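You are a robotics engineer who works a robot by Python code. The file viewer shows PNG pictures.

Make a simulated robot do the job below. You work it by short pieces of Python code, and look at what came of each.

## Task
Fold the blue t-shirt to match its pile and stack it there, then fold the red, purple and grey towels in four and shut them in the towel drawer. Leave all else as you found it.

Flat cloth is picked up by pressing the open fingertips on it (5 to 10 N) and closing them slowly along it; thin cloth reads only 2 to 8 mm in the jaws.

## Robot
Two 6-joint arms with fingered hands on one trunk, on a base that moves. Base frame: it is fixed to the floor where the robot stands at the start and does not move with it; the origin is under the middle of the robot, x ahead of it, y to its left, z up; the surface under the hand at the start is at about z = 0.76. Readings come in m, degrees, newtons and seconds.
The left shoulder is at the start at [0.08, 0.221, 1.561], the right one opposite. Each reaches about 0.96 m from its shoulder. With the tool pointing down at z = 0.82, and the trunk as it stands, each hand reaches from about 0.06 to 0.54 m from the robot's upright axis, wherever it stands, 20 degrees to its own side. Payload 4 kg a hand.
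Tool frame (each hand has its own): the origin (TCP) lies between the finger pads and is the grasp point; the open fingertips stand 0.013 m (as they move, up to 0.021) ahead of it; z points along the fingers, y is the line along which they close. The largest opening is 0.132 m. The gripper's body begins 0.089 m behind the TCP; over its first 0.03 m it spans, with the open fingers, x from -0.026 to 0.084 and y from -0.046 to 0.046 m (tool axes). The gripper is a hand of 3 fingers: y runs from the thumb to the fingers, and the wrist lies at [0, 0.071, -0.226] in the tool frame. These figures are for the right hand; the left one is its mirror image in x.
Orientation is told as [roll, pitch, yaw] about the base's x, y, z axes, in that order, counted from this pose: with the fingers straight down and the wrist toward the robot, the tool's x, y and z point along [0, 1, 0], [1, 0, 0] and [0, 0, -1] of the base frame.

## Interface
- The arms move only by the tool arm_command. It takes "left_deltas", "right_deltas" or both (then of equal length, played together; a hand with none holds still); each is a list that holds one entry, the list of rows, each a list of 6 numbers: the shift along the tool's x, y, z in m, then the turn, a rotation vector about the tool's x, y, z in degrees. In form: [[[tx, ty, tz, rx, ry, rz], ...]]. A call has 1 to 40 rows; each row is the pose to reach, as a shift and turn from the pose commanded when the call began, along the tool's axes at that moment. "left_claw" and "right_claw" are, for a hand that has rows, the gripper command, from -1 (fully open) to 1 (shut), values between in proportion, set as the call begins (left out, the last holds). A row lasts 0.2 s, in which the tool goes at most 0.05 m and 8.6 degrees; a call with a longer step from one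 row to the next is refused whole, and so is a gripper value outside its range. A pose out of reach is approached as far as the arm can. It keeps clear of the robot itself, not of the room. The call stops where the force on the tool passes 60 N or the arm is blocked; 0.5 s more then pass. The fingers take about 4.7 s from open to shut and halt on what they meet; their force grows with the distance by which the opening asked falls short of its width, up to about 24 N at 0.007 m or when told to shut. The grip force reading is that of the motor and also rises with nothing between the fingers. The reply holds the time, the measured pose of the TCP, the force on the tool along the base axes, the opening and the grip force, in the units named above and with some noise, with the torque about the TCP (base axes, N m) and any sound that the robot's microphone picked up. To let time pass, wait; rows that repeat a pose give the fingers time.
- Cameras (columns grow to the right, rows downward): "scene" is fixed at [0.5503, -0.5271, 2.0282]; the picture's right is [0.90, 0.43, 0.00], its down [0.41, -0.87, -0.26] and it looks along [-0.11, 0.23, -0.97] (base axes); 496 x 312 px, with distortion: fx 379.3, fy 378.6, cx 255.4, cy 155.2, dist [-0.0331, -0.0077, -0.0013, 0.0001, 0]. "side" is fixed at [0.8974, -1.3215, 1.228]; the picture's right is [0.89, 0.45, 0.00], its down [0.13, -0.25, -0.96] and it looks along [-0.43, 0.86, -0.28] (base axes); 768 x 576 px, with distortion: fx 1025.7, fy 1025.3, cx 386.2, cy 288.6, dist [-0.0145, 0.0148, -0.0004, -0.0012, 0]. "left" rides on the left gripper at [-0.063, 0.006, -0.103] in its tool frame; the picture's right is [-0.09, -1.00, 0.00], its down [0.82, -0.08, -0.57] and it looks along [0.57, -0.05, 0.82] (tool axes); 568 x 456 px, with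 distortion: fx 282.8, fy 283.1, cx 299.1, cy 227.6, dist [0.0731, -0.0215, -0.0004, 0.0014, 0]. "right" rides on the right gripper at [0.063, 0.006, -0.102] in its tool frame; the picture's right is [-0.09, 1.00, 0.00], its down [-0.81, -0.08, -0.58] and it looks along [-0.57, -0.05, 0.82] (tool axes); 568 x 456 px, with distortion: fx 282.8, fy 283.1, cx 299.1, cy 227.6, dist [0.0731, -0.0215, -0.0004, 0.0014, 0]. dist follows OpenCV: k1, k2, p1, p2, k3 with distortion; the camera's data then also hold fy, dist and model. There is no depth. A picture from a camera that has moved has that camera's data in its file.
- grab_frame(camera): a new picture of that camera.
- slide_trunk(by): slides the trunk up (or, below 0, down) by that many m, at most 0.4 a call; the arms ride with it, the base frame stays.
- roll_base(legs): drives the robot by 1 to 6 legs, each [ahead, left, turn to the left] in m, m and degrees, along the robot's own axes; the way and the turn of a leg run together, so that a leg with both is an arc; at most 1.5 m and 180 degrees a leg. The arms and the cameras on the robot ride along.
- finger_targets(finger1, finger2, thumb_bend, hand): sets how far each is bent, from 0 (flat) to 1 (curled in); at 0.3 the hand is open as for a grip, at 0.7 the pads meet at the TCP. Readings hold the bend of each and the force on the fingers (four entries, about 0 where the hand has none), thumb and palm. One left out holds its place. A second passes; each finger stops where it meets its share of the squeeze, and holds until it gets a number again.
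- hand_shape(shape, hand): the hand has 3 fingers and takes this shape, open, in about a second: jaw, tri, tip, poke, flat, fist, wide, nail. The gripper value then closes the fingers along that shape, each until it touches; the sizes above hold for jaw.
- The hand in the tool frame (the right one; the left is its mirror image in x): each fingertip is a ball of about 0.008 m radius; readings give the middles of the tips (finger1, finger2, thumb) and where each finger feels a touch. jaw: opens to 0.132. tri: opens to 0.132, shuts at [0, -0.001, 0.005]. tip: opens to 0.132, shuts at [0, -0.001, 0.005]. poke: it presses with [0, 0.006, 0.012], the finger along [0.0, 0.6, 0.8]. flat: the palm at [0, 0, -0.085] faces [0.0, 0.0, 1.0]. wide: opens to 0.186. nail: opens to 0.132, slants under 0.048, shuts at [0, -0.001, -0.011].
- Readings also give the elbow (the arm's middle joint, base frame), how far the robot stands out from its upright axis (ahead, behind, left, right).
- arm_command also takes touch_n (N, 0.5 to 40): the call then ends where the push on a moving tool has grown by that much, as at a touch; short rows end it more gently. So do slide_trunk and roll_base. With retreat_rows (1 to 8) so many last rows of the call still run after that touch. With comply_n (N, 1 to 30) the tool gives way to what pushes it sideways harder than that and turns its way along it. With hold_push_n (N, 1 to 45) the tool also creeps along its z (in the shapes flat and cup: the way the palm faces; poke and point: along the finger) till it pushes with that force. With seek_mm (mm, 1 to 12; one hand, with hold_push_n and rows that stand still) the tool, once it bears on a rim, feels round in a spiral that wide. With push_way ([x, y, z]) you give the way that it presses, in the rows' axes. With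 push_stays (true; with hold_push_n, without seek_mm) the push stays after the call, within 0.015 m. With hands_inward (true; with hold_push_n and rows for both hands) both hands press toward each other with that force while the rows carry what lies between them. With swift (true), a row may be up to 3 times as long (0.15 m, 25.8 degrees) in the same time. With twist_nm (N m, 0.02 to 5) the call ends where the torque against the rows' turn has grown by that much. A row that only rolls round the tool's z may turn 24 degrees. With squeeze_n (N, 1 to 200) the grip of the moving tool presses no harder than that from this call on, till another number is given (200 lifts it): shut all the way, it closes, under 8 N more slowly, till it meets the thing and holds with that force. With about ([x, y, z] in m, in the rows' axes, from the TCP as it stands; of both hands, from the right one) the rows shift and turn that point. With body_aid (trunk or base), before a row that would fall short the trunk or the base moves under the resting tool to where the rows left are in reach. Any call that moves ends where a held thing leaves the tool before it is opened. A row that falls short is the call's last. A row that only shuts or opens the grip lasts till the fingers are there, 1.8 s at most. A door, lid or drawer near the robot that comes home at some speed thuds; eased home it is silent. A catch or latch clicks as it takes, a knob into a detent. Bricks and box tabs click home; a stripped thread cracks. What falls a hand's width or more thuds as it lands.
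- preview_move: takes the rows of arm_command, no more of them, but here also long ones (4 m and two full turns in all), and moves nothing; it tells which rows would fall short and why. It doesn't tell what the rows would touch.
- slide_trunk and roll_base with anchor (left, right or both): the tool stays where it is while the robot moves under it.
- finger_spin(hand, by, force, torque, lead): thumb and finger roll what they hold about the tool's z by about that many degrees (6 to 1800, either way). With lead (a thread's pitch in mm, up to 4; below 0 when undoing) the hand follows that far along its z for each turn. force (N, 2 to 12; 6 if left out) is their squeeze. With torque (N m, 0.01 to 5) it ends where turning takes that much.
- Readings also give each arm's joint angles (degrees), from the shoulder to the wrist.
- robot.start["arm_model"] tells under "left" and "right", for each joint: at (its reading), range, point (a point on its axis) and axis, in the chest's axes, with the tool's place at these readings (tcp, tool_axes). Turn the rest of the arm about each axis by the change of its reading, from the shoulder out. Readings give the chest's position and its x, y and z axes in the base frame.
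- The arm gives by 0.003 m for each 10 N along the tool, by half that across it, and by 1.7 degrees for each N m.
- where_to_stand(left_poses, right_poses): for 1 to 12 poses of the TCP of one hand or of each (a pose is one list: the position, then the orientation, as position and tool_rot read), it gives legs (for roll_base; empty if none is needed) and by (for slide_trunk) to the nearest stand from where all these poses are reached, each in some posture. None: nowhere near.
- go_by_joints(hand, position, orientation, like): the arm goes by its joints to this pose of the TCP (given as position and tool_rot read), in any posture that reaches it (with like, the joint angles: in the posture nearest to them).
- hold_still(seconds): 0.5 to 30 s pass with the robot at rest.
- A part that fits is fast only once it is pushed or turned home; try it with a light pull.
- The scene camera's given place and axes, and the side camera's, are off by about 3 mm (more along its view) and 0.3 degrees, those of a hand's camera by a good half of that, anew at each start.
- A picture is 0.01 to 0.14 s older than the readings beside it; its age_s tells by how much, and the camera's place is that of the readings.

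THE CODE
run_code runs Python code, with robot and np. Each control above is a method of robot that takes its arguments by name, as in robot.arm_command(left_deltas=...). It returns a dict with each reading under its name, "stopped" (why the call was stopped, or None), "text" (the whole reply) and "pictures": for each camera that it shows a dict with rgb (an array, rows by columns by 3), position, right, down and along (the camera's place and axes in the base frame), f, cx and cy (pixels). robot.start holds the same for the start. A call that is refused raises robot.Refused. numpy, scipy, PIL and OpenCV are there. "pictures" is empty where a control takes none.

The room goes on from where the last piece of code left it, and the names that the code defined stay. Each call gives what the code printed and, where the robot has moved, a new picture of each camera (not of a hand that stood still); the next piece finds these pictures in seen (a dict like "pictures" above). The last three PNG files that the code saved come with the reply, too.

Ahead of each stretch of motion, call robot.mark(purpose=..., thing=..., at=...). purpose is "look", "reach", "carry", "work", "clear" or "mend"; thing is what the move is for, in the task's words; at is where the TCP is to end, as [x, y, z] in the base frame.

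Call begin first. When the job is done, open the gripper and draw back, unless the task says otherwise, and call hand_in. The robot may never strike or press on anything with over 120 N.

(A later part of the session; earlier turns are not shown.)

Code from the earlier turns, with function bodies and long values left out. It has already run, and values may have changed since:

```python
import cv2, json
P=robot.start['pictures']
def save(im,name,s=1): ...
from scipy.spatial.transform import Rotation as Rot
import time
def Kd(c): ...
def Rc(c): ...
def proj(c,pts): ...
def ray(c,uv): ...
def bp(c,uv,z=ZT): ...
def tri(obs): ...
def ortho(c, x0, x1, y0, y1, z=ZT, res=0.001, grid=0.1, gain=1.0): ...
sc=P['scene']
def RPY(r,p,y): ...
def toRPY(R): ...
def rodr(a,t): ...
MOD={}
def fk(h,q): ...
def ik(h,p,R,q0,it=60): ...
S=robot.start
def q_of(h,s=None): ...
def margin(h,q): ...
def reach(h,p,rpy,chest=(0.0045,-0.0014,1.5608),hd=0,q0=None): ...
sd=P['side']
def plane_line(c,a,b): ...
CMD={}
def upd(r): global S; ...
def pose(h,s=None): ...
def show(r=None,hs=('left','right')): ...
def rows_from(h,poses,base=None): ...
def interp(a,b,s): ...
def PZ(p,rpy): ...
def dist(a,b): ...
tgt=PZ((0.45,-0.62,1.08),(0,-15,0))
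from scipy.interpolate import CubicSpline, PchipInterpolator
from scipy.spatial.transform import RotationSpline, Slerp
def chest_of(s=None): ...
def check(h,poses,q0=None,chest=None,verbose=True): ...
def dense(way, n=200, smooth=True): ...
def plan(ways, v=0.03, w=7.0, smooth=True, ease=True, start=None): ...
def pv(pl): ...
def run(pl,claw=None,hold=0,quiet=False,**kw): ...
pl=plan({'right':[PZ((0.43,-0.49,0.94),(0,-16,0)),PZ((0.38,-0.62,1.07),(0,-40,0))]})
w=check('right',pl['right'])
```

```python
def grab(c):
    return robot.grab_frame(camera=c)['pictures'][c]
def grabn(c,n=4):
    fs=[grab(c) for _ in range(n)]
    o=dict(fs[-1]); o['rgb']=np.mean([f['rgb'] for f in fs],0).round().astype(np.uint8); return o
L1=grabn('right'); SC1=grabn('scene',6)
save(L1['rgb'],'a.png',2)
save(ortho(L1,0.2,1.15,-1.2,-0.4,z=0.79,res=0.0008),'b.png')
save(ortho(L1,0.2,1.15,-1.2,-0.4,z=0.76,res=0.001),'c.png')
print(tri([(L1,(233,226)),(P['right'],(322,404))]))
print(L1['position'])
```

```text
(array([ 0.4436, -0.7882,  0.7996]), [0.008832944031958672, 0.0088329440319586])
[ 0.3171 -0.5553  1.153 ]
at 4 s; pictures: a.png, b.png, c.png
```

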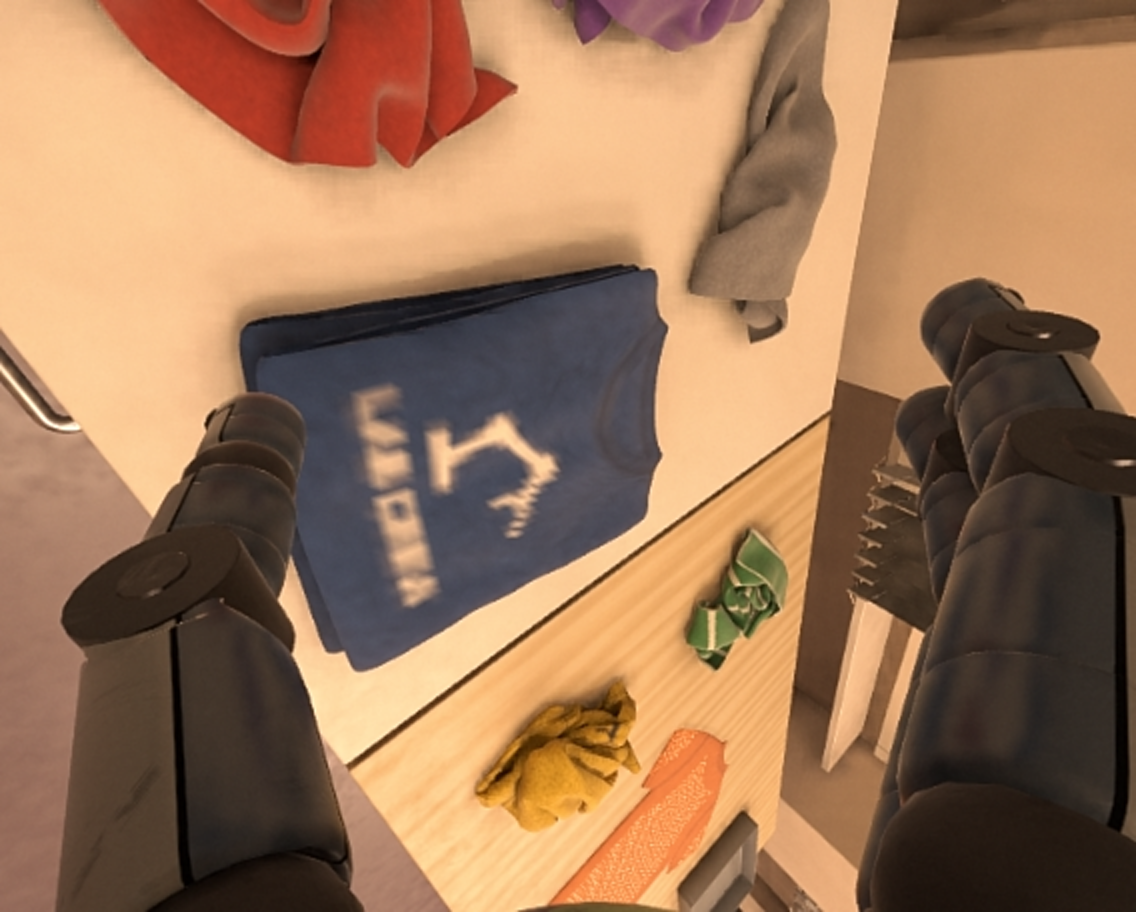

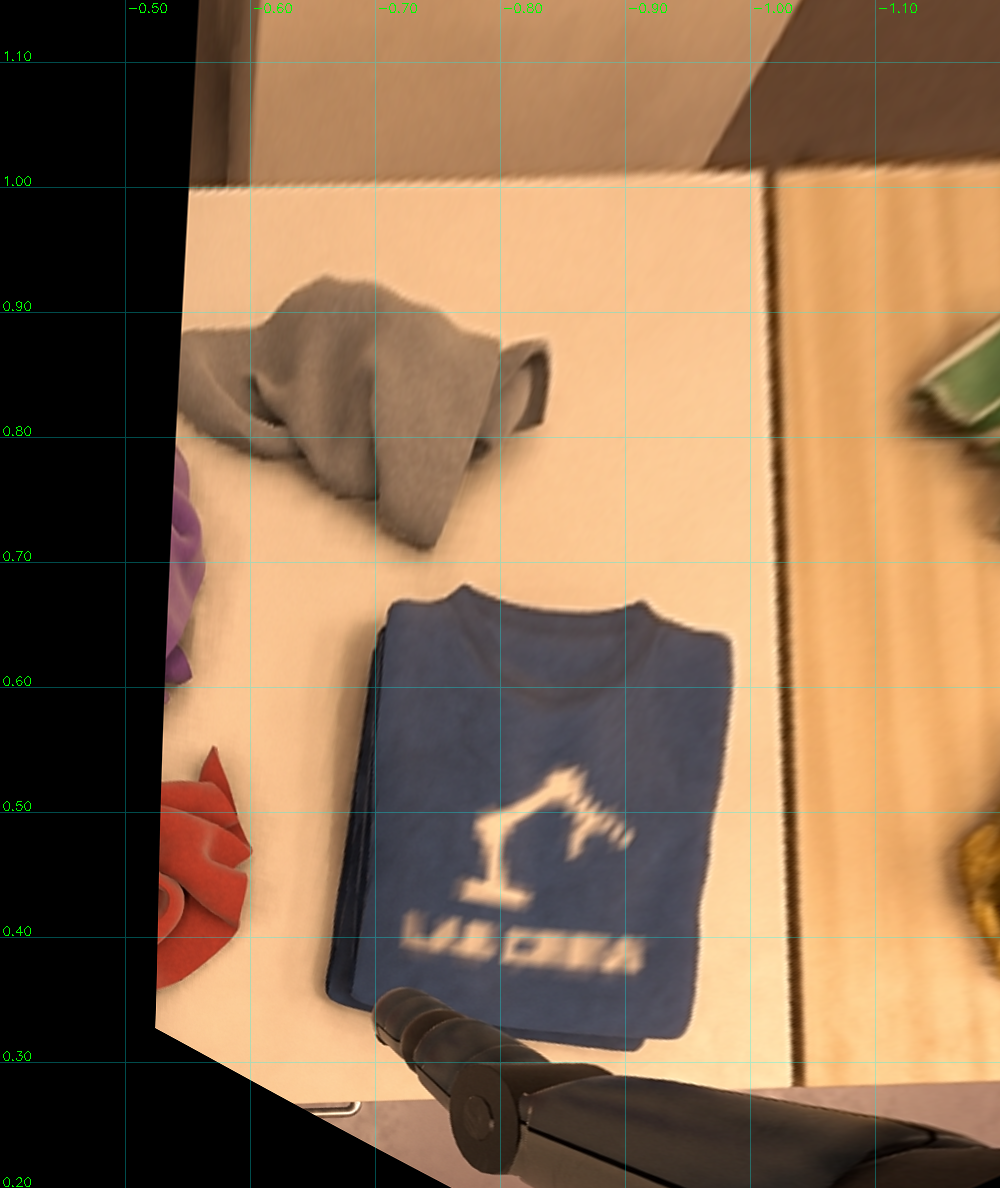

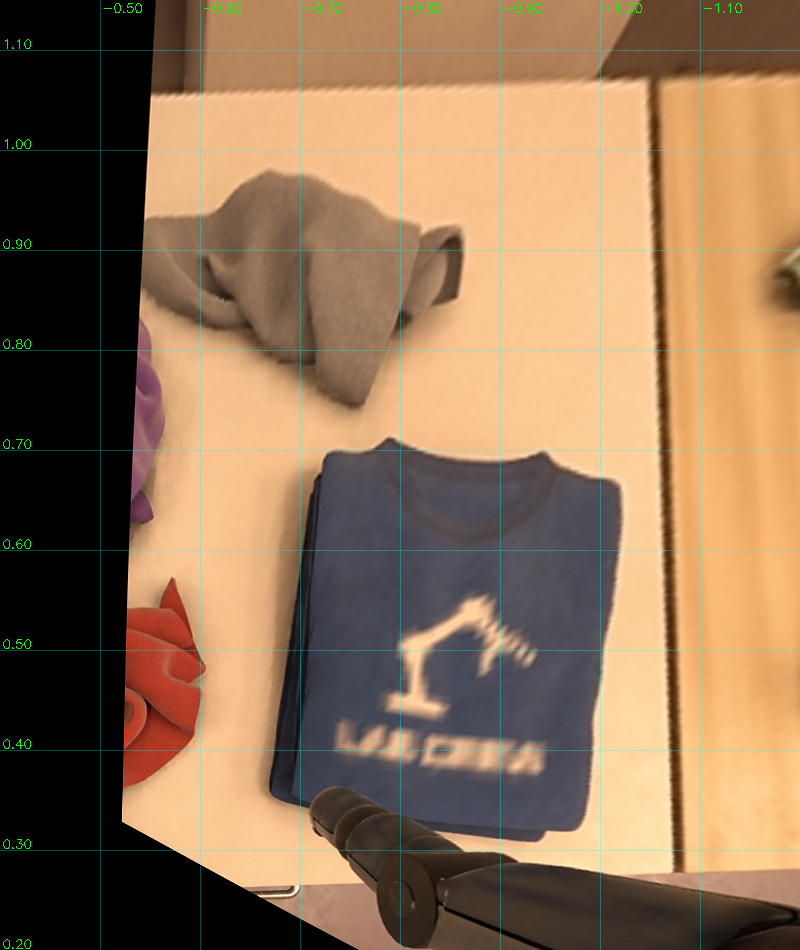

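```python
def Rz(a): return Rot.from_euler('z',a,degrees=True).as_matrix()
def Rx(a): return Rot.from_euler('x',a,degrees=True).as_matrix()
def Ry(a): return Rot.from_euler('y',a,degrees=True).as_matrix()
def segd(a,b,c,d):
    t=np.linspace(0,1,9)[:,None]; A=a+(b-a)*t; u=d-c
    s=np.clip(((A-c)@u)/(u@u+1e-12),0,1)[:,None]
    return np.linalg.norm(A-(c+s*u),axis=1).min()
def caps(h,q):
    p,R,pts,ax=fk(h,q); sx=1 if h=='right' else -1
    return [(pts[1],pts[2],0.065),(pts[2],pts[4],0.055),(pts[4]-0.04*ax[4],pts[4]+0.04*ax[4],0.055),(pts[4],p+R@[0,0,-0.12],0.05),(p+R@[0,0,-0.11],p+R@[sx*0.065,0,-0.105],0.025),(p+R@[0,0,-0.1],p,0.03)]
def armgap(ql,qr):
    A=caps('left',ql);B=caps('right',qr)
    return min(segd(a,b,c,d)-r-s for a,b,r in A for c,d,s in B)
def bodygap(h,q):
    return min(segd(a,b,np.array([-0.11,0,-1.2]),np.array([-0.11,0,0.2]))-r-0.11 for a,b,r in caps(h,q)[1:])
SEEDS={'right':[[20,20,70,0,-90,-20],[20,20,70,0,-70,-110],[20,20,70,0,-70,70],[20,20,70,0,-50,150],[20,20,70,0,-50,-150]]}
SEEDS['left']=[[-a,b,c,-d,e,-f] for a,b,c,d,e,f in SEEDS['right']]
def solve_path(h,poses,stand,seeds=None):
    bx,by,hd,cz=stand; A=Rz(hd); c=np.array([bx,by,cz]); best=None
    for s in (seeds or SEEDS[h]):
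        q=np.array(s,float);Q=[];ok=True
        for p,R in poses:
            q,e=ik(h,A.T@(p-c),A.T@R,q,40)
            if e>1e-3: ok=False;break
            Q.append(q)
        if ok:
            m=min(margin(h,q) for q in Q)
            if best is None or m>best[0]: best=(m,np.array(Q))
            break
    return best
t0=time.time()
res=[]
for hd in (-40,-20,0,20,40):
  for by in (-0.3,-0.15,0.05,0.25,0.35):
    for cz in (1.40,1.48):
      for farh in ('left','right'):
        if (hd>0 and farh=='left') or (hd<0 and farh=='right'): continue
        nearh='left' if farh=='right' else 'right'
        st=(0.2 if abs(hd)<30 else 0.18,by,hd,cz); out={}
        for h,x in ((farh,0.91),(nearh,0.33)):
            for yaw in (90,-90):
                ps=[PZ((x,y,z),(0,0,yaw)) for y,z in ((-0.1,0.775),(0.05,0.9),(0.19,1.02),(0.19,0.775),(0.05,0.9),(-0.09,1.02))]
                b=solve_path(h,ps,st,[SEEDS[h][1 if (yaw>0)==(h=='right') else 2],SEEDS[h][2 if (yaw>0)==(h=='right') else 1]])
                if b: out.setdefault(h,[]).append((yaw,round(b[0],1)))
        if len(out)==2: print(st,'far',farh,out)
print(time.time()-t0)
for yaw in (90,-90): print(yaw,reach('right',(0.4,-0.2,0.8),(0,0,yaw)))
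```

```text
4.135422468185425
90 (array([-16.1116,  -1.6824,  70.2157, -38.3265, -83.5191, -64.264 ]), np.float64(0.0001703088860030667))
-90 (array([  8.8141,  -3.0683,  71.6444,  40.2931, -79.2941,  69.597 ]), np.float64(1.4952973977751254e-06))
at 4 s; pictures: none, as the robot has not moved
```

```python
# reach as radial distance from the shoulder axis vs. depth under the shoulder; yaw relative to the arm's plane
def feas(h,p,R,seeds=None):
    for s in (seeds or SEEDS[h]):
        q,e=ik(h,np.array(p),R,s,30)
        if e<1e-3 and margin(h,q)>1: return q
    return None
rs=np.arange(0.05,0.91,0.05)
print('r     ',' '.join('%2d'%(r*100) for r in rs))
for yaw,lean in ((0,0),(0,30),(90,0),(90,20),(90,40),(135,0),(135,20),(160,0)):
    print('yaw',yaw,'lean',lean)
    for dz in (0.8,0.7,0.6,0.5,0.4,0.3):
        R=Ry(-lean)@RPY(0,0,yaw)
        sd_=[[0,20,70,0,-80,-yaw*0.8],[0,50,50,-30,-80,-yaw*0.8]]
        print(' %.1f  '%dz,' '.join(' #' if feas('right',(0.0755+r,-0.22,-dz),R,sd_) is not None else ' .' for r in rs))
```

```text
r       5 10 15 20 25 30 35 40 45 50 55 60 65 70 75 80 85 90
yaw 0 lean 0
 0.8    #  #  #  #  #  #  #  .  .  .  .  .  .  .  .  .  .  .
 0.7    #  .  .  .  .  .  .  .  #  .  .  .  .  .  .  .  .  .
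 0.6    .  .  .  .  .  .  .  .  .  .  .  .  .  .  .  .  .  .
 0.5    .  .  .  .  .  .  .  .  .  .  .  .  .  .  .  .  .  .
 0.4    .  .  .  .  .  .  .  .  .  .  .  .  .  .  .  .  .  .
 0.3    .  .  .  .  .  .  .  .  .  .  .  .  .  .  .  .  .  .
yaw 0 lean 30
 0.8    #  #  #  #  #  #  #  #  #  .  .  .  .  .  .  .  .  .
 0.7    #  #  #  #  #  #  #  #  #  #  #  .  .  .  .  .  .  .
 0.6    #  #  #  #  #  #  #  #  #  #  #  #  #  .  .  .  .  .
 0.5    .  .  #  .  .  .  .  .  .  .  .  #  #  #  .  .  .  .
 0.4    .  .  .  .  .  .  .  .  .  .  .  .  .  .  #  .  .  .
 0.3    .  .  .  .  .  .  .  .  .  .  .  .  .  .  .  .  .  .
yaw 90 lean 0
 0.8    #  #  #  #  #  #  #  #  .  .  .  .  .  .  .  .  .  .
 0.7    #  #  #  #  #  #  #  #  #  #  .  .  .  .  .  .  .  .
 0.6    #  #  #  #  #  #  #  #  #  #  #  #  .  .  .  .  .  .
 0.5    .  .  .  .  .  .  .  #  #  #  #  #  #  .  .  .  .  .
 0.4    .  .  .  .  .  .  .  .  .  .  .  #  #  .  .  .  .  .
 0.3    .  .  .  .  .  .  .  .  .  .  .  .  #  #  .  .  .  .
yaw 90 lean 20
 0.8    .  #  #  #  #  #  #  #  #  .  .  .  .  .  .  .  .  .
 0.7    .  #  #  #  #  #  #  #  #  #  #  #  .  .  .  .  .  .
 0.6    .  #  #  #  #  #  #  #  #  #  #  #  #  .  .  .  .  .
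 0.5    .  .  #  #  #  #  #  #  #  #  #  #  #  #  .  .  .  .
 0.4    .  .  .  .  .  #  #  #  #  #  #  #  #  #  #  .  .  .
 0.3    .  .  .  .  .  .  .  .  .  .  .  #  #  #  #  .  .  .
yaw 90 lean 40
 0.8    .  .  #  #  #  #  #  #  #  .  .  .  .  .  .  .  .  .
 0.7    .  .  #  #  #  #  #  #  #  #  #  #  .  .  .  .  .  .
 0.6    .  .  .  #  #  #  #  #  #  #  #  #  #  #  .  .  .  .
 0.5    .  .  .  #  #  #  #  #  #  #  #  #  #  #  #  .  .  .
 0.4    .  .  .  .  .  #  #  #  #  #  #  #  #  #  #  #  .  .
 0.3    .  .  .  .  .  .  .  #  #  #  #  #  #  #  #  #  #  .
yaw 135 lean 0
 0.8    #  #  #  #  #  #  #  #  #  .  .  .  .  .  .  .  .  .
 0.7    #  #  #  #  #  #  #  #  #  #  #  .  .  .  .  .  .  .
 0.6    #  #  #  #  #  #  #  #  #  #  #  #  #  .  .  .  .  .
 0.5    .  .  #  #  #  #  #  #  #  #  #  #  #  #  .  .  .  .
 0.4    .  .  .  .  .  #  #  #  #  #  #  #  #  #  .  .  .  .
 0.3    .  .  .  .  .  .  .  .  #  #  #  #  #  #  #  .  .  .
yaw 135 lean 20
 0.8    .  .  #  #  #  #  #  #  #  #  .  .  .  .  .  .  .  .
 0.7    .  .  #  #  #  #  #  #  #  #  #  #  .  .  .  .  .  .
 0.6    .  .  #  #  #  #  #  #  #  #  #  #  #  #  .  .  .  .
 0.5    .  .  #  #  #  #  #  #  #  #  #  #  #  #  #  .  .  .
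 0.4    .  .  .  .  .  .  #  #  #  #  #  #  #  #  #  #  .  .
 0.3    .  .  .  .  .  .  .  #  #  #  #  #  #  #  #  #  .  .
yaw 160 lean 0
 0.8    .  #  #  #  #  #  #  #  #  #  .  .  .  .  .  .  .  .
 0.7    .  #  #  #  #  #  #  #  #  #  #  #  .  .  .  .  .  .
 0.6    .  #  #  #  #  #  #  #  #  #  #  #  #  .  .  .  .  .
 0.5    .  .  #  #  #  #  #  #  #  #  #  #  #  #  .  .  .  .
 0.4    .  .  .  .  .  #  #  #  #  #  #  #  #  #  #  .  .  .
 0.3    .  .  .  .  .  .  .  #  #  #  #  #  #  #  #  .  .  .
at 4 s; pictures: none, as the robot has not moved
```

```python
def bestpt(h,p,yaw,stand,leans,rolls=(0,)):
    bx,by,hd,cz=stand; A=Rz(hd); c=np.array([bx,by,cz]); best=(-1,None,None)
    sgn=-1 if yaw>0 else 1
    for l in leans:
      for ro in rolls:
        R=Rx(ro)@Ry(-l)@RPY(0,0,yaw)
        q,e=ik(h,A.T@(np.array(p)-c),A.T@R,[0,20,70,0,-80,sgn*70],30)
        if e<1e-3:
            m=min(margin(h,q),bodygap(h,q)*400)
            if m>2: return (m,(l,ro),q)
    return best
t0=time.time()
for hd in (-60,-45,-30,0,30,45,60):
  for by in (-0.25,-0.1,0.05,0.2,0.35):
    if hd*(by-0.05)>0: continue
    for cz in (1.46,1.52):
      for farh in ('left','right'):
        if (hd>0 and farh=='left') or (hd<0 and farh=='right'): continue
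        nearh='left' if farh=='right' else 'right'
        st=(0.2 if abs(hd)<30 else 0.17,by,hd,cz); out={}
        for h,x in ((farh,0.91),(nearh,0.33)):
            for yaw in (90,-90):
                o=[]
                for y,z in ((-0.1,0.775),(0.19,0.775),(0.19,1.02),(-0.09,1.02)):
                    b=bestpt(h,(x,y,z),yaw,st,(0,10) if z<0.8 else (0,15,30,45),(0,))
                    if b[0]<0: break
                    o.append(b[1][0])
                if len(o)==4: out.setdefault(h,[]).append((yaw,o))
            if h not in out: break
        if len(out)>=1: print(st,'far',farh,out)
print(time.time()-t0)
```

```text
(0.17, 0.05, -60, 1.46) far left {'left': [(-90, [10, 0, 0, 30])]}
(0.17, 0.05, 45, 1.46) far right {'right': [(-90, [0, 10, 0, 15])], 'left': [(90, [0, 0, 15, 0])]}
(0.17, -0.1, 60, 1.46) far right {'right': [(-90, [0, 10, 0, 0])], 'left': [(90, [0, 0, 45, 0])]}
(0.17, 0.05, 60, 1.46) far right {'right': [(90, [0, 10, 30, 0]), (-90, [0, 0, 0, 15])]}
1.5294349193572998
at 4 s; pictures: none, as the robot has not moved
```

```python
from scipy.optimize import least_squares
def soft_ik(h,p,Rn,q0,stand,W=(0.15,1,1),frame=np.eye(3),mg=7,qw=0.0):
    # position exact, orientation soft (weights about the axes of 'frame'), joint margins kept
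    bx,by,hd,cz=stand; A=Rz(hd); c=np.array([bx,by,cz]); pl_=A.T@(np.array(p)-c); rg=MOD[h]['rng']
    def f(q):
        pp,RR,_,_=fk(h,q); rv=frame.T@Rot.from_matrix(A@RR@Rn.T).as_rotvec()
        return np.r_[(pp-pl_)*300,rv*np.array(W),qw*np.radians(q-q0)]
    lo=rg[:,0]+mg; hi=rg[:,1]-mg; lo[2]=12
    r=least_squares(f,np.clip(q0,lo+1e-3,hi-1e-3),bounds=(lo,hi),x_scale=30,max_nfev=40)
    pp,RR,_,_=fk(h,r.x)
    return r.x,np.linalg.norm(pp-pl_),A@RR,np.degrees(frame.T@Rot.from_matrix(A@RR@Rn.T).as_rotvec())
t0=time.time()
for yc,name in ((-0.068,'R'),(0.2,'L')):
  for hd in (-60,-45,-30,30,45,60):
    farh,nearh=('right','left') if hd>0 else ('left','right')
    for dy in (-0.25,-0.12,0,0.12):
      by=yc+dy*np.sign(hd)
      for cz in (1.47,):
        st=(0.17,by,hd,cz); out=[]
        for h,x in ((farh,0.91),(nearh,0.33)):
            for yaw in (90,-90):
                rel=(yaw-hd+180)%360-180
                q,e,R,dv=soft_ik(h,(x,yc,0.775),RPY(0,0,yaw),np.array([0,20,70,0,-80,-rel*0.8]),st,W=(1,1,0.5),mg=4)
                out.append('%s%+d:%4.0f/%3.0f'%(h[0],yaw,np.linalg.norm(dv)+e*1000,bodygap(h,q)*100))
        if name=='R': print(name,np.round(st,2),*out)
print(time.time()-t0)
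```

```text
R [  0.17   0.18 -60.     1.47] l+90:  61/ 28 l-90:  23/ 40 r+90:   1/ 11 r-90:   0/ 12
R [  0.17   0.05 -60.     1.47] l+90:  71/ 25 l-90:   9/ 35 r+90:  23/  9 r-90:   0/ 11
R [  0.17  -0.07 -60.     1.47] l+90:  83/ 22 l-90:   0/ 34 r+90:   5/  0 r-90:   0/  6
R [  0.17  -0.19 -60.     1.47] l+90:  94/ 22 l-90:   2/ 32 r+90:  20/ -2 r-90:   0/ -0
R [  0.17   0.18 -45.     1.47] l+90:  27/ 33 l-90:  43/ 37 r+90:  12/ 12 r-90:   0/ 11
R [  0.17   0.05 -45.     1.47] l+90:  68/ 26 l-90:  17/ 38 r+90:   4/  8 r-90:   0/ 12
R [  0.17  -0.07 -45.     1.47] l+90:  77/ 25 l-90:   7/ 35 r+90:  16/  4 r-90:   1/  8
R [  0.17  -0.19 -45.     1.47] l+90:  88/ 23 l-90:   7/ 32 r+90:   6/ -3 r-90:   0/  2
R [  0.17   0.18 -30.     1.47] l+90: 164/ 33 l-90: 136/ 32 r+90:   2/ 12 r-90:   0/  8
R [  0.17   0.05 -30.     1.47] l+90:  34/ 30 l-90:  36/ 35 r+90:   0/  8 r-90:   0/ 12
R [  0.17  -0.07 -30.     1.47] l+90:  71/ 25 l-90:  17/ 37 r+90:  12/  6 r-90:   0/  9
R [  0.17  -0.19 -30.     1.47] l+90:  83/ 26 l-90:   8/ 38 r+90:  16/  2 r-90:   0/  5
R [ 0.17 -0.32 30.    1.47] r+90:  85/ 32 r-90: 111/ 33 l+90:  18/  7 l-90:  75/  7
R [ 0.17 -0.19 30.    1.47] r+90:  36/ 35 r-90:  21/ 34 l+90:  28/ 12 l-90: 108/ 12
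R [ 0.17 -0.07 30.    1.47] r+90:  17/ 37 r-90:  10/ 36 l+90:  34/ 12 l-90: 122/ 11
R [ 0.17  0.05 30.    1.47] r+90:   8/ 37 r-90:   9/ 37 l+90:  44/ 10 l-90: 132/  7
R [ 0.17 -0.32 45.    1.47] r+90:  43/ 36 r-90:  21/ 37 l+90:  46/ 11 l-90:  82/ 11
R [ 0.17 -0.19 45.    1.47] r+90:  17/ 38 r-90:   7/ 35 l+90:  16/ 12 l-90:  97/ 12
R [ 0.17 -0.07 45.    1.47] r+90:   5/ 37 r-90:   2/ 35 l+90:  20/  9 l-90: 115/ 10
R [ 0.17  0.05 45.    1.47] r+90:   3/ 34 r-90:  14/ 32 l+90:  34/  7 l-90: 123/  5
R [ 0.17 -0.32 60.    1.47] r+90:  23/ 40 r-90:   9/ 36 l+90:   1/ 13 l-90:  74/ 12
R [ 0.17 -0.19 60.    1.47] r+90:   6/ 37 r-90:   4/ 32 l+90:   4/ 11 l-90:  94/ 12
R [ 0.17 -0.07 60.    1.47] r+90:   1/ 34 r-90:  15/ 33 l+90:  11/  7 l-90: 108/  8
R [ 0.17  0.05 60.    1.47] r+90:   0/ 32 r-90:   3/ 33 l+90:   8/  1 l-90: 118/  3
10.13347315788269
at 4 s; pictures: none, as the robot has not moved
```

```python
Z0={}
for h in MOD:
    p,R,pts,ax=fk(h,np.zeros(6)); Z0[h]=(p,R,pts,ax)
    print(h,'tcp',p,'\n',pts.round(3).tolist(),'\n',ax.round(3).tolist(),'wrist in tool',R.T@(pts[4]-p),'ax6',R.T@ax[5])
def vrod(a,t):
    K=np.array([[0,-a[2],a[1]],[a[2],0,-a[0]],[-a[1],a[0],0]])
    return np.eye(3)+np.sin(t)[:,None,None]*K+(1-np.cos(t))[:,None,None]*(K@K)
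def wrap(a): return (a+np.pi)%(2*np.pi)-np.pi
def aik(h,p,R,back=False,flip=False):
    # p (N,3), R (N,3,3) in chest frame -> q (N,6) deg, margin (N,)
    p0,Rr,pts,ax=Z0[h]; w=p+R@(Rr.T@(pts[4]-p0)); d=w-pts[1]
    az=np.arctan2(d[:,1],d[:,0]); r=np.hypot(d[:,0],d[:,1])
    if back: az=wrap(az+np.pi); r=-r
    q1=az*np.sign(ax[0][2])
    u=pts[2]-pts[1]; v=pts[4]-pts[2]; lu=np.hypot(u[0],u[2]); lv=np.hypot(v[0],v[2])
    au=np.arctan2(u[0],-u[2]); av=np.arctan2(v[0],-v[2])
    D=np.hypot(r,d[:,2]); c=(D*D-lu*lu-lv*lv)/(2*lu*lv); e=np.arccos(np.clip(c,-1,1))
    q3=e-(av-au); q2=np.arctan2(r,-d[:,2])-np.arctan2(lv*np.sin(e),lu+lv*np.cos(e))-au
    R3=vrod(ax[0],q1)@vrod(ax[1],q2)@vrod(ax[2],q3)
    M=R3.transpose(0,2,1)@R@Rr.T
    a4,a5,a6=ax[3],ax[4],ax[5]; t=M@a6
    sg=np.sign(a4@a6); q5=np.arccos(np.clip(sg*(t@a4),-1,1))*(1 if flip else -1)
    b=vrod(a5,q5)@a6
    bp_=b-np.outer(b@a4,a4); tp=t-np.outer(t@a4,a4)
    q4=np.arctan2(np.cross(bp_,tp)@a4,(bp_*tp).sum(1))
    M6=(vrod(a4,q4)@vrod(a5,q5)).transpose(0,2,1)@M
    t=M6@a5; q6=np.arctan2(np.cross(a5,t)@a6,t@a5)
    q=np.degrees(np.stack([q1,q2,q3,q4,q5,q6],1)); rg=MOD[h]['rng'].copy(); rg[2,0]=max(2,np.degrees(au-av)+10)
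    m=np.minimum(q-rg[:,0],rg[:,1]-q).min(1); m=np.where(c>1,np.minimum(m,-(D-lu-lv)*300-10),m)
    return q,m
for h in MOD:
    q=np.array([20,30,60,25,-80,50.]); p,R,_,_=fk(h,q); print(aik(h,p[None],R[None]))
def stand_now():
    b=S['robot x, y, heading']; c=S['chest position']; return (c[0],c[1],b[2],c[2])
def sik(h,p,R,stand=None,**k):
    bx,by,hd,cz=stand or stand_now(); A=Rz(hd); R=np.asarray(R).reshape(-1,3,3)
    p=np.broadcast_to((np.asarray(p,float)-[bx,by,cz])@A,(len(R),3))
    return aik(h,p,A.T@R,**k)
g=np.array(np.meshgrid(np.arange(-80,81,5),np.arange(-80,81,5),np.arange(-40,41,10),indexing='ij')).reshape(3,-1).T
GR=Rot.from_euler('zxy',g[:,[2,0,1]],degrees=True).as_matrix()
def best_or(h,p,Rn,stand,W=(1,1,1),mg=5):
    q,m=sik(h,p,GR@Rn,stand); cost=np.sqrt(((g*np.array(W))**2).sum(1))+np.where(m>mg,0,1e3)-0.01*m
    i=cost.argmin(); return cost[i],g[i],q[i],m[i]
for hd in (30,45,60):
    for by in (-0.32,-0.25,-0.19,-0.12,-0.07):
      for cz in (1.42,1.47):
        st=(0.17,by,hd,cz); out=[]
        for h,x in (('right',0.91),('left',0.33)):
            for yaw in (90,-90):
                c,gg,q,m=best_or(h,(x,-0.068,0.775),RPY(0,0,yaw),st,(1,1,.5),4)
                out.append('%s%+d:%4.0f/%3.0f'%(h[0],yaw,c,bodygap(h,q)*100))
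        print(np.round(st,2),*out)
```

```text
left tcp [ 0.169   0.2214 -0.9348] 
 [[0.075, 0.222, 0.104], [0.076, 0.222, 0.0], [0.115, 0.222, -0.375], [0.077, 0.222, -0.484], [0.078, 0.222, -0.717], [0.078, 0.222, -0.787]] 
 [[-0.003, 0.001, 1.0], [-0.0, -1.0, 0.001], [-0.0, -1.0, 0.001], [-0.003, 0.001, 1.0], [0.0, -1.0, 0.001], [-0.003, 0.001, 1.0]] wrist in tool [-0.0001  0.0707 -0.2256] ax6 [-0.      0.6429 -0.766 ]
right tcp [ 0.1689 -0.2203 -0.9345] 
 [[0.075, -0.219, 0.104], [0.076, -0.219, 0.001], [0.115, -0.22, -0.374], [0.077, -0.22, -0.484], [0.077, -0.22, -0.716], [0.078, -0.22, -0.786]] 
 [[0.003, -0.001, -1.0], [-0.0, -1.0, 0.001], [-0.0, -1.0, 0.001], [0.003, -0.001, -1.0], [-0.0, -1.0, 0.001], [0.003, -0.001, -1.0]] wrist in tool [ 0.      0.0707 -0.2255] ax6 [ 0.     -0.6428  0.7661]
(array([[ 19.9344,  29.9895,  59.9746,  24.9922, -79.9451,  50.0453]]), array([35.0549]))
(array([[ 20.0052,  29.9944,  60.0187,  25.    , -80.0087,  50.0006]]), array([34.9913]))
[ 0.17 -0.32 30.    1.42] r+90:  46/ 32 r-90:  29/ 32 l+90:  -0/  8 l-90:  -0/ 12
[ 0.17 -0.32 30.    1.47] r+90:1001/ 36 r-90:1000/ 37 l+90:  -0/  8 l-90:  -0/ 12
[ 0.17 -0.25 30.    1.42] r+90:  29/ 33 r-90:  12/ 35 l+90:  -0/ 11 l-90:  -0/ 11
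[ 0.17 -0.25 30.    1.47] r+90:1000/ 37 r-90:1000/ 38 l+90:  -0/ 11 l-90:  -0/ 11
[ 0.17 -0.19 30.    1.42] r+90:  21/ 33 r-90:   7/ 35 l+90:  -0/ 12 l-90:   5/  7
[ 0.17 -0.19 30.    1.47] r+90:  32/ 31 r-90:  18/ 33 l+90:  -0/ 12 l-90:  -0/  8
[ 0.17 -0.12 30.    1.42] r+90:  12/ 34 r-90:   5/ 34 l+90:  -0/ 11 l-90:   7/  5
[ 0.17 -0.12 30.    1.47] r+90:  21/ 33 r-90:  11/ 34 l+90:  -0/ 11 l-90:   5/  5
[ 0.17 -0.07 30.    1.42] r+90:   7/ 37 r-90:  -0/ 37 l+90:  -0/  9 l-90:  11/  3
[ 0.17 -0.07 30.    1.47] r+90:  17/ 34 r-90:  10/ 35 l+90:  -0/  9 l-90:   5/  5
[ 0.17 -0.32 45.    1.42] r+90:  23/ 35 r-90:   7/ 37 l+90:  -0/ 11 l-90:  -0/ 12
[ 0.17 -0.32 45.    1.47] r+90:  38/ 32 r-90:  22/ 34 l+90:  -0/ 11 l-90:  -0/ 12
[ 0.17 -0.25 45.    1.42] r+90:  14/ 37 r-90:  -0/ 37 l+90:  -0/ 12 l-90:  -0/ 10
[ 0.17 -0.25 45.    1.47] r+90:  23/ 34 r-90:  10/ 36 l+90:  -0/ 12 l-90:  -0/ 10
[ 0.17 -0.19 45.    1.42] r+90:   7/ 37 r-90:  -0/ 35 l+90:  -0/ 12 l-90:  -0/  7
[ 0.17 -0.19 45.    1.47] r+90:  15/ 35 r-90:   5/ 36 l+90:  -0/ 12 l-90:  -0/  7
[ 0.17 -0.12 45.    1.42] r+90:  -0/ 38 r-90:  -0/ 33 l+90:  -0/ 10 l-90:   5/  3
[ 0.17 -0.12 45.    1.47] r+90:   9/ 35 r-90:  -0/ 37 l+90:  -0/ 10 l-90:  -0/  4
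[ 0.17 -0.07 45.    1.42] r+90:  -0/ 35 r-90:  -0/ 33 l+90:  -0/  8 l-90:   7/  2
[ 0.17 -0.07 45.    1.47] r+90:   7/ 35 r-90:  -0/ 36 l+90:  -0/  8 l-90:  -0/  2
[ 0.17 -0.32 60.    1.42] r+90:  12/ 38 r-90:  -0/ 36 l+90:  -0/ 13 l-90:  -0/ 11
[ 0.17 -0.32 60.    1.47] r+90:  21/ 36 r-90:   7/ 35 l+90:  -0/ 13 l-90:  -0/ 11
[ 0.17 -0.25 60.    1.42] r+90:   5/ 38 r-90:  -0/ 33 l+90:  -0/ 12 l-90:  -0/  8
[ 0.17 -0.25 60.    1.47] r+90:  12/ 36 r-90:  -0/ 36 l+90:  -0/ 12 l-90:  -0/  8
[ 0.17 -0.19 60.    1.42] r+90:  -0/ 37 r-90:  -0/ 31 l+90:  -0/ 11 l-90:  -0/  5
[ 0.17 -0.19 60.    1.47] r+90:   7/ 36 r-90:  -0/ 34 l+90:  -0/ 11 l-90:  -0/  5
[ 0.17 -0.12 60.    1.42] r+90:  -0/ 33 r-90:  -0/ 30 l+90:  -0/  9 l-90:  -0/  2
[ 0.17 -0.12 60.    1.47] r+90:  -0/ 37 r-90:  -0/ 33 l+90:  -0/  9 l-90:  -0/  2
[ 0.17 -0.07 60.    1.42] r+90:  -0/ 32 r-90:  -0/ 30 l+90:  -0/  6 l-90:   5/ -1
[ 0.17 -0.07 60.    1.47] r+90:  -0/ 35 r-90:  -0/ 32 l+90:  -0/  6 l-90:  -0/ -1
at 4 s; pictures: none, as the robot has not moved
```

```python
def check(h,poses,stand=None,verbose=True):
    Pp=np.array([p for p,R in poses]); Rr=np.array([R for p,R in poses])
    q,m=sik(h,Pp,Rr,stand); q0=q_of(h)
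    jump=np.abs(np.diff(q,axis=0)).max() if len(q)>1 else 0
    bg=min(bodygap(h,x) for x in q[::2])
    if verbose: print(h,'margin %.1f (row %d/%d) jump %.1f body %.2f'%(m.min(),m.argmin(),len(q),jump,bg),'worst q',q[m.argmin()].round(0),'end',q[-1].round(0))
    return m.min(),jump,q
def chk(pl,stand=None,verbose=True):
    o={h:check(h,pl[h],stand,verbose) for h in pl}
    ql=o['left'][2] if 'left' in o else [q_of('left')]*len(o['right'][2])
    qr=o['right'][2] if 'right' in o else [q_of('right')]*len(o['left'][2])
    ag=min(armgap(a,b) for a,b in list(zip(ql,qr))[::2]+[(ql[-1],qr[-1])])
    if verbose: print('  arm gap %.3f'%ag)
    return min(v[0] for v in o.values())>1.0 and max(v[1] for v in o.values())<25 and ag>0.0
Rl=Rz(15)@Ry(-18)@RPY(0,0,90)
pl=plan({'right':[(np.array([0.26,-0.55,0.95]),Ry(-25)@RPY(0,0,40)),(np.array([0.13,-0.47,0.77]),Rl)]},v=0.035,w=8)
if chk(pl):
    robot.mark(purpose='look',thing='towel drawer and the room under the table',at=[0.13,-0.47,0.77])
    r=run(pl)
    L2=grabn('right'); save(L2['rgb'][::-1,::-1],'a.png',2)
```

```text
right margin -7.8 (row 11/15) jump 335.3 body 0.05 worst q [  87.  -20.   90.   21.  -34. -180.] end [100. -17.  76.  52. -38. 125.]
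  arm gap 0.249
at 4 s; pictures: none, as the robot has not moved
```

```python
CAM={}
for h in ('left','right'):
    c=P[h]; p,R=pose(h,robot.start); CAM[h]=(R.T@(np.array(c['position'])-p),R.T@Rc(c).T)
print(CAM)
cands=[]
for x in (0.10,0.14):
 for y in (-0.45,-0.52):
  for z in (0.74,0.8):
   for yaw in range(20,100,10):
    for ly in (10,20,30,40,50):
     for lx in (-10,0,10,20,30):
      R=Rx(lx)@Ry(-ly)@RPY(0,0,yaw); a=R@CAM['right'][1][:,2]; cp=np.array([x,y,z])+R@CAM['right'][0]
      az=np.degrees(np.arctan2(a[1],a[0])); el=np.degrees(np.arcsin(a[2]))
      if 0<az<25 and -38<el<-20:
        q,m=sik('right',[x,y,z],R)
        if m[0]>3 and q[0,5]<0: cands.append((round(m[0]),x,y,z,yaw,ly,lx,round(az),round(el),cp.round(2),q[0].round(0)))
cands.sort(key=lambda t:-t[0])
for c in cands[:12]: print(c)
```

```text
{'left': (array([-0.0622,  0.0061, -0.1023]), array([[-0.0949,  0.8152,  0.5713],
       [-0.9955, -0.0784, -0.0535],
       [ 0.0012, -0.5738,  0.819 ]])), 'right': (array([ 0.0638,  0.0057, -0.102 ]), array([[-0.0923, -0.814 , -0.5735],
       [ 0.9957, -0.0761, -0.0523],
       [-0.0011, -0.5759,  0.8175]]))}
(12, 0.14, -0.52, 0.8, 70, 30, 30, 1, -31, array([ 0.04, -0.53,  0.86]), array([  95.,    2.,   64.,   14.,  -59., -158.]))
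(10, 0.14, -0.45, 0.8, 70, 30, 30, 1, -31, array([ 0.04, -0.46,  0.86]), array([  97.,   -9.,   75.,   14.,  -60., -160.]))
(9, 0.14, -0.45, 0.74, 70, 30, 30, 1, -31, array([ 0.04, -0.46,  0.8 ]), array([  97.,   -3.,   56.,   16.,  -48., -163.]))
(9, 0.14, -0.52, 0.74, 70, 30, 30, 1, -31, array([ 0.04, -0.53,  0.8 ]), array([  95.,   10.,   40.,   17.,  -45., -163.]))
(6, 0.14, -0.45, 0.8, 80, 20, 30, 11, -35, array([ 0.05, -0.47,  0.87]), array([  91.,  -10.,   78.,   11.,  -59., -166.]))
(6, 0.14, -0.52, 0.8, 80, 20, 30, 11, -35, array([ 0.05, -0.54,  0.87]), array([  91.,    1.,   67.,   11.,  -58., -166.]))
(5, 0.1, -0.52, 0.8, 70, 30, 30, 1, -31, array([-0.  , -0.53,  0.86]), array([ 102.,    3.,   63.,   14.,  -61., -165.]))
(4, 0.14, -0.52, 0.8, 80, 20, 20, 4, -37, array([ 0.05, -0.53,  0.88]), array([  91.,   -6.,   75.,   12.,  -50., -168.]))
at 4 s; pictures: none, as the robot has not moved
```

```python
Rl=Rx(30)@Ry(-21)@RPY(0,0,78)
pl=plan({'right':[(np.array([0.25,-0.58,0.95]),Rx(10)@Ry(-27)@RPY(0,0,40)),(np.array([0.13,-0.51,0.78]),Rl)]},v=0.035,w=8)
if chk(pl):
    robot.mark(purpose='look',thing='towel drawer and the room under the table',at=[0.13,-0.51,0.78])
    r=run(pl)
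    L2=grabn('right'); save(L2['rgb'][::-1,::-1],'a.png',2)
```

```text
right margin 5.4 (row 12/13) jump 9.5 body 0.14 worst q [  93.    1.   62.   11.  -55. -167.] end [  93.    1.   62.   11.  -55. -167.]
  arm gap 0.300
  * right joints allow a turn about the tool's z of [90.0, 0.0]
t 6.7 stopped None base [0.0003, 0.0052, 0.1] chest [0.0029, -0.0016, 1.5608]
  right [0.129, -0.5088, 0.7811] [-13.6, -33.7, 76.4] F [1.8, 2.0, -0.4] open 0.1318 gf 0.0 ff [0.1, 0.0, 0.1, 0.1, 0.1, 0.1] q [93.3, 1.1, 0.0, 63.1, 11.0, -55.8, -167.0]
at 7 s; pictures: scene, right, side, a.png
```

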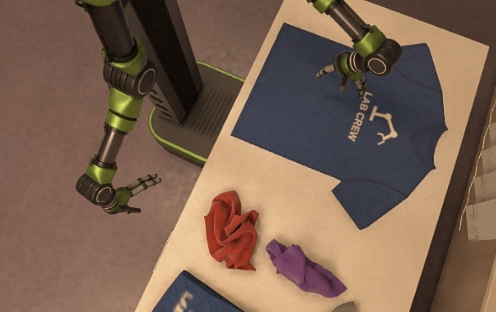

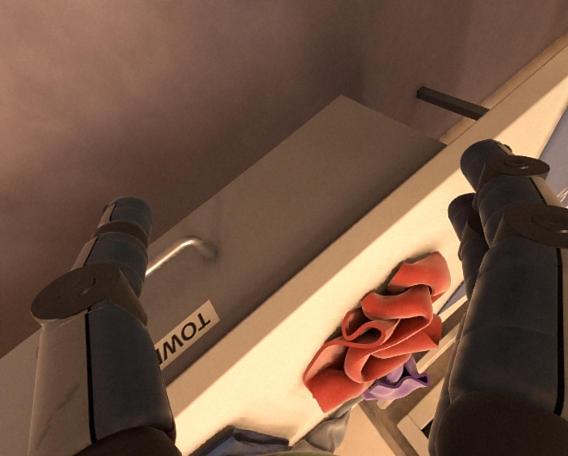

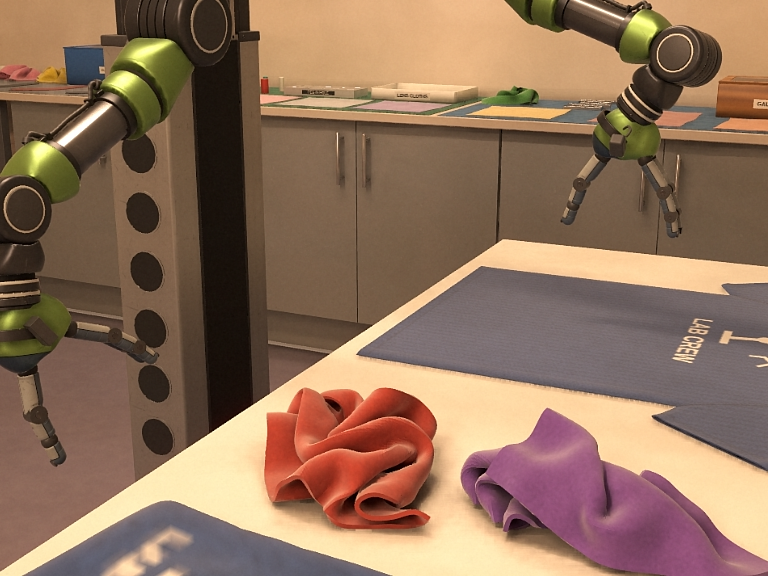

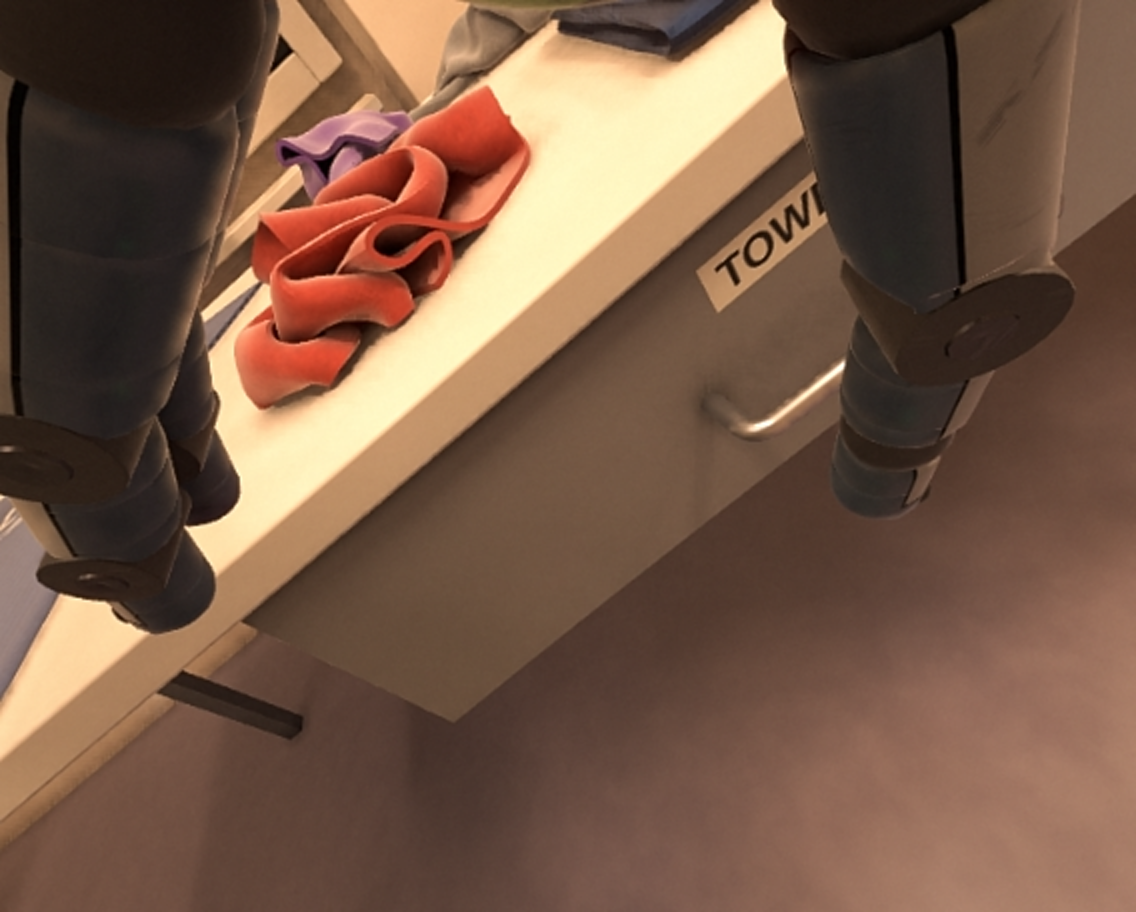

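```python
def bpx(c,uv,x0=0.2485,ang=2.05,y0=0.0):
    # hit the vertical plane parallel to the table's front edge
    n=np.array([np.cos(np.radians(ang)),np.sin(np.radians(ang)),0]); v=ray(c,uv)[0]; p=np.array(c['position'])
    return p+v*((np.array([x0,y0,0])-p)@n)/(v@n)
def un(u,v): return (567-(u+.5)/2+.5,455-(v+.5)/2+.5)
for uv in ((500,338),(215,578),(770,97)): print('top edge',bp(L2,un(*uv)))
for uv in ((500,400),(243,620)): print('lower edge',bpx(L2,un(*uv)))
for x0 in (0.265,0.275,0.285): print(x0,'drawer corner',bpx(L2,un(455,722),x0),'handle root',bpx(L2,un(712,402),x0),'label',bpx(L2,un(698,270),x0))
for x0 in (0.23,0.24,0.25): print(x0,'bar',bpx(L2,un(752,430),x0),bpx(L2,un(840,372),x0))
for z in (0.62,0.64,0.66): print(z,'L1 bar',bp(L1,(27,213),z),bp(L1,(3,183),z),'scene',bp(SC1,(172.5,232),z),bp(SC1,(153.5,270),z))
print('leg',bp(L2,un(297,730),0.0))
save(cv2.resize(SC1['rgb'][215:290,130:200],None,fx=8,fy=8,interpolation=cv2.INTER_CUBIC),'a.png')
```

```text
top edge [ 0.2447 -0.5159  0.76  ]
top edge [ 0.2439 -0.3583  0.76  ]
top edge [ 0.2494 -0.6454  0.76  ]
lower edge [ 0.2662 -0.4958  0.7267]
lower edge [ 0.2603 -0.3306  0.7263]
0.265 drawer corner [ 0.2763 -0.3155  0.5473] handle root [ 0.2858 -0.5808  0.6268] label [ 0.2868 -0.6079  0.7003]
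0.275 drawer corner [ 0.286  -0.3069  0.5349] handle root [ 0.2959 -0.5829  0.6176] label [ 0.2969 -0.6111  0.694 ]
0.285 drawer corner [ 0.2957 -0.2983  0.5225] handle root [ 0.3059 -0.585   0.6084] label [ 0.307  -0.6143  0.6878]
0.23 bar [ 0.2509 -0.5833  0.6261] [ 0.2527 -0.6354  0.6196]
0.24 bar [ 0.261  -0.5858  0.6154] [ 0.2629 -0.6404  0.6086]
0.25 bar [ 0.2711 -0.5883  0.6046] [ 0.2731 -0.6453  0.5976]
0.62 L1 bar [ 0.2352 -0.743   0.62  ] [ 0.2346 -0.6959  0.62  ] scene [ 0.2396 -0.5791  0.62  ] [ 0.2416 -0.7269  0.62  ]
0.64 L1 bar [ 0.2383 -0.736   0.64  ] [ 0.2377 -0.6906  0.64  ] scene [ 0.244  -0.5783  0.64  ] [ 0.246  -0.7241  0.64  ]
0.66 L1 bar [ 0.2414 -0.7289  0.66  ] [ 0.2407 -0.6853  0.66  ] scene [ 0.2484 -0.5776  0.66  ] [ 0.2504 -0.7212  0.66  ]
leg [0.9629 0.505  0.    ]
at 7 s; pictures: a.png
```

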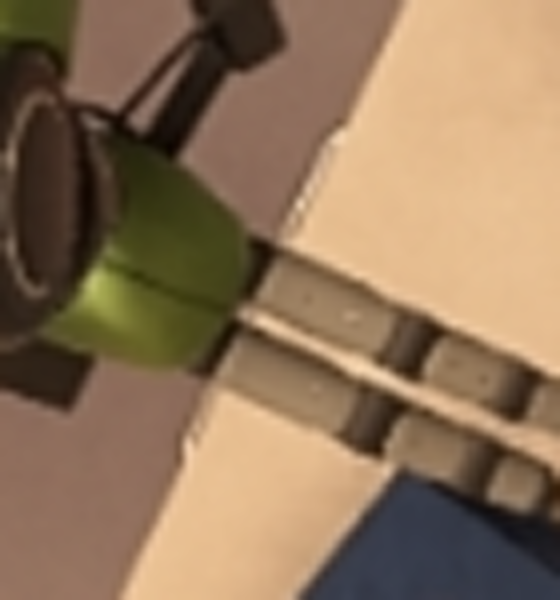

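```python
g=np.array(np.meshgrid(np.arange(-70,71,10),np.arange(-60,61,10),np.arange(-40,41,20),indexing='ij')).reshape(3,-1).T
GR=Rot.from_euler('zxy',g[:,[2,0,1]],degrees=True).as_matrix()
t0=time.time(); res=[]
for hd in (30,45,60,75):
  for by in (-0.40,-0.32,-0.25,-0.18,-0.12):
    for y0 in (0.07,0.0):
      rowres={}
      for h,x in (('right',0.915),('left',0.335)):
        for yaw in (90,-90):
          o=[];tot=0
          for y,z,cz,W in ((-0.068,0.775,1.40,(1.5,1.5,.7)),(y0-0.09,1.27,1.585,(0.25,1,.6)),(y0+0.135,1.01,1.5,(0.25,1,.6)),(y0-0.105,0.785,1.42,(0.25,1,.6))):
            c,gg,q,m=best_or(h,(x,y,z),RPY(0,0,yaw),(0.17,by,hd,cz),W,4)
            if bodygap(h,q)<0.03: c+=500
            o.append(tuple(int(a) for a in gg)); tot+=c
          if h not in rowres or tot<rowres[h][0]: rowres[h]=(round(tot),yaw,o)
      res.append((rowres['right'][0]+rowres['left'][0],hd,by,y0,rowres))
res.sort(key=lambda t:t[0])
for r_ in res[:10]: print(r_)
print(time.time()-t0)
```

```text
(6, 75, -0.4, 0.0, {'right': (2, -90, [(0, 0, 0), (0, 0, 0), (10, 0, 0), (0, 0, 0)]), 'left': (4, -90, [(0, 0, 0), (20, 0, 0), (0, 0, 0), (0, 0, 0)])})
(6, 75, -0.32, 0.07, {'right': (2, -90, [(0, 0, 0), (0, 0, 0), (10, 0, 0), (0, 0, 0)]), 'left': (4, -90, [(0, 0, 0), (20, 0, 0), (0, 0, 0), (0, 0, 0)])})
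(15, 60, -0.32, 0.0, {'right': (2, -90, [(0, 0, 0), (0, 0, 0), (10, 0, 0), (0, 0, 0)]), 'left': (13, -90, [(0, 0, 0), (30, 0, -20), (0, 0, 0), (0, 0, 0)])})
(15, 60, -0.25, 0.07, {'right': (2, -90, [(0, 0, 0), (0, 0, 0), (10, 0, 0), (0, 0, 0)]), 'left': (13, -90, [(0, 0, 0), (30, 0, -20), (0, 0, 0), (0, 0, 0)])})
(17, 75, -0.4, 0.07, {'right': (16, -90, [(0, 0, 0), (0, 0, 0), (20, -10, -20), (0, 0, 0)]), 'left': (1, -90, [(0, 0, 0), (10, 0, 0), (0, 0, 0), (0, 0, 0)])})
(18, 60, -0.32, 0.07, {'right': (11, -90, [(0, 0, 0), (0, 0, 0), (20, -10, 0), (0, 0, 0)]), 'left': (7, -90, [(0, 0, 0), (30, 0, 0), (0, 0, 0), (0, 0, 0)])})
(21, 45, -0.12, 0.07, {'right': (-1, -90, [(0, 0, 0), (0, 0, 0), (0, 0, 0), (0, 0, 0)]), 'left': (22, 90, [(0, 0, 0), (-40, 0, 0), (30, -10, 0), (0, 0, 0)])})
(22, 30, -0.12, 0.0, {'right': (0, -90, [(0, 0, 0), (0, 0, 0), (0, 0, 0), (0, 0, 0)]), 'left': (22, 90, [(0, 0, 0), (-50, 0, 0), (10, -10, 0), (0, 0, 0)])})
(22, 45, -0.12, 0.0, {'right': (4, -90, [(0, 0, 0), (20, 0, 0), (0, 0, 0), (0, 0, 0)]), 'left': (18, 90, [(0, 0, 0), (-30, 0, 0), (20, -10, 0), (0, 0, 0)])})
(24, 45, -0.18, 0.0, {'right': (2, -90, [(0, 0, 0), (10, 0, 0), (0, 0, 0), (0, 0, 0)]), 'left': (22, 90, [(0, 0, 0), (-40, 0, 0), (30, -10, 0), (0, 0, 0)])})
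0.8240616321563721
at 7 s; pictures: none, as the robot has not moved
```

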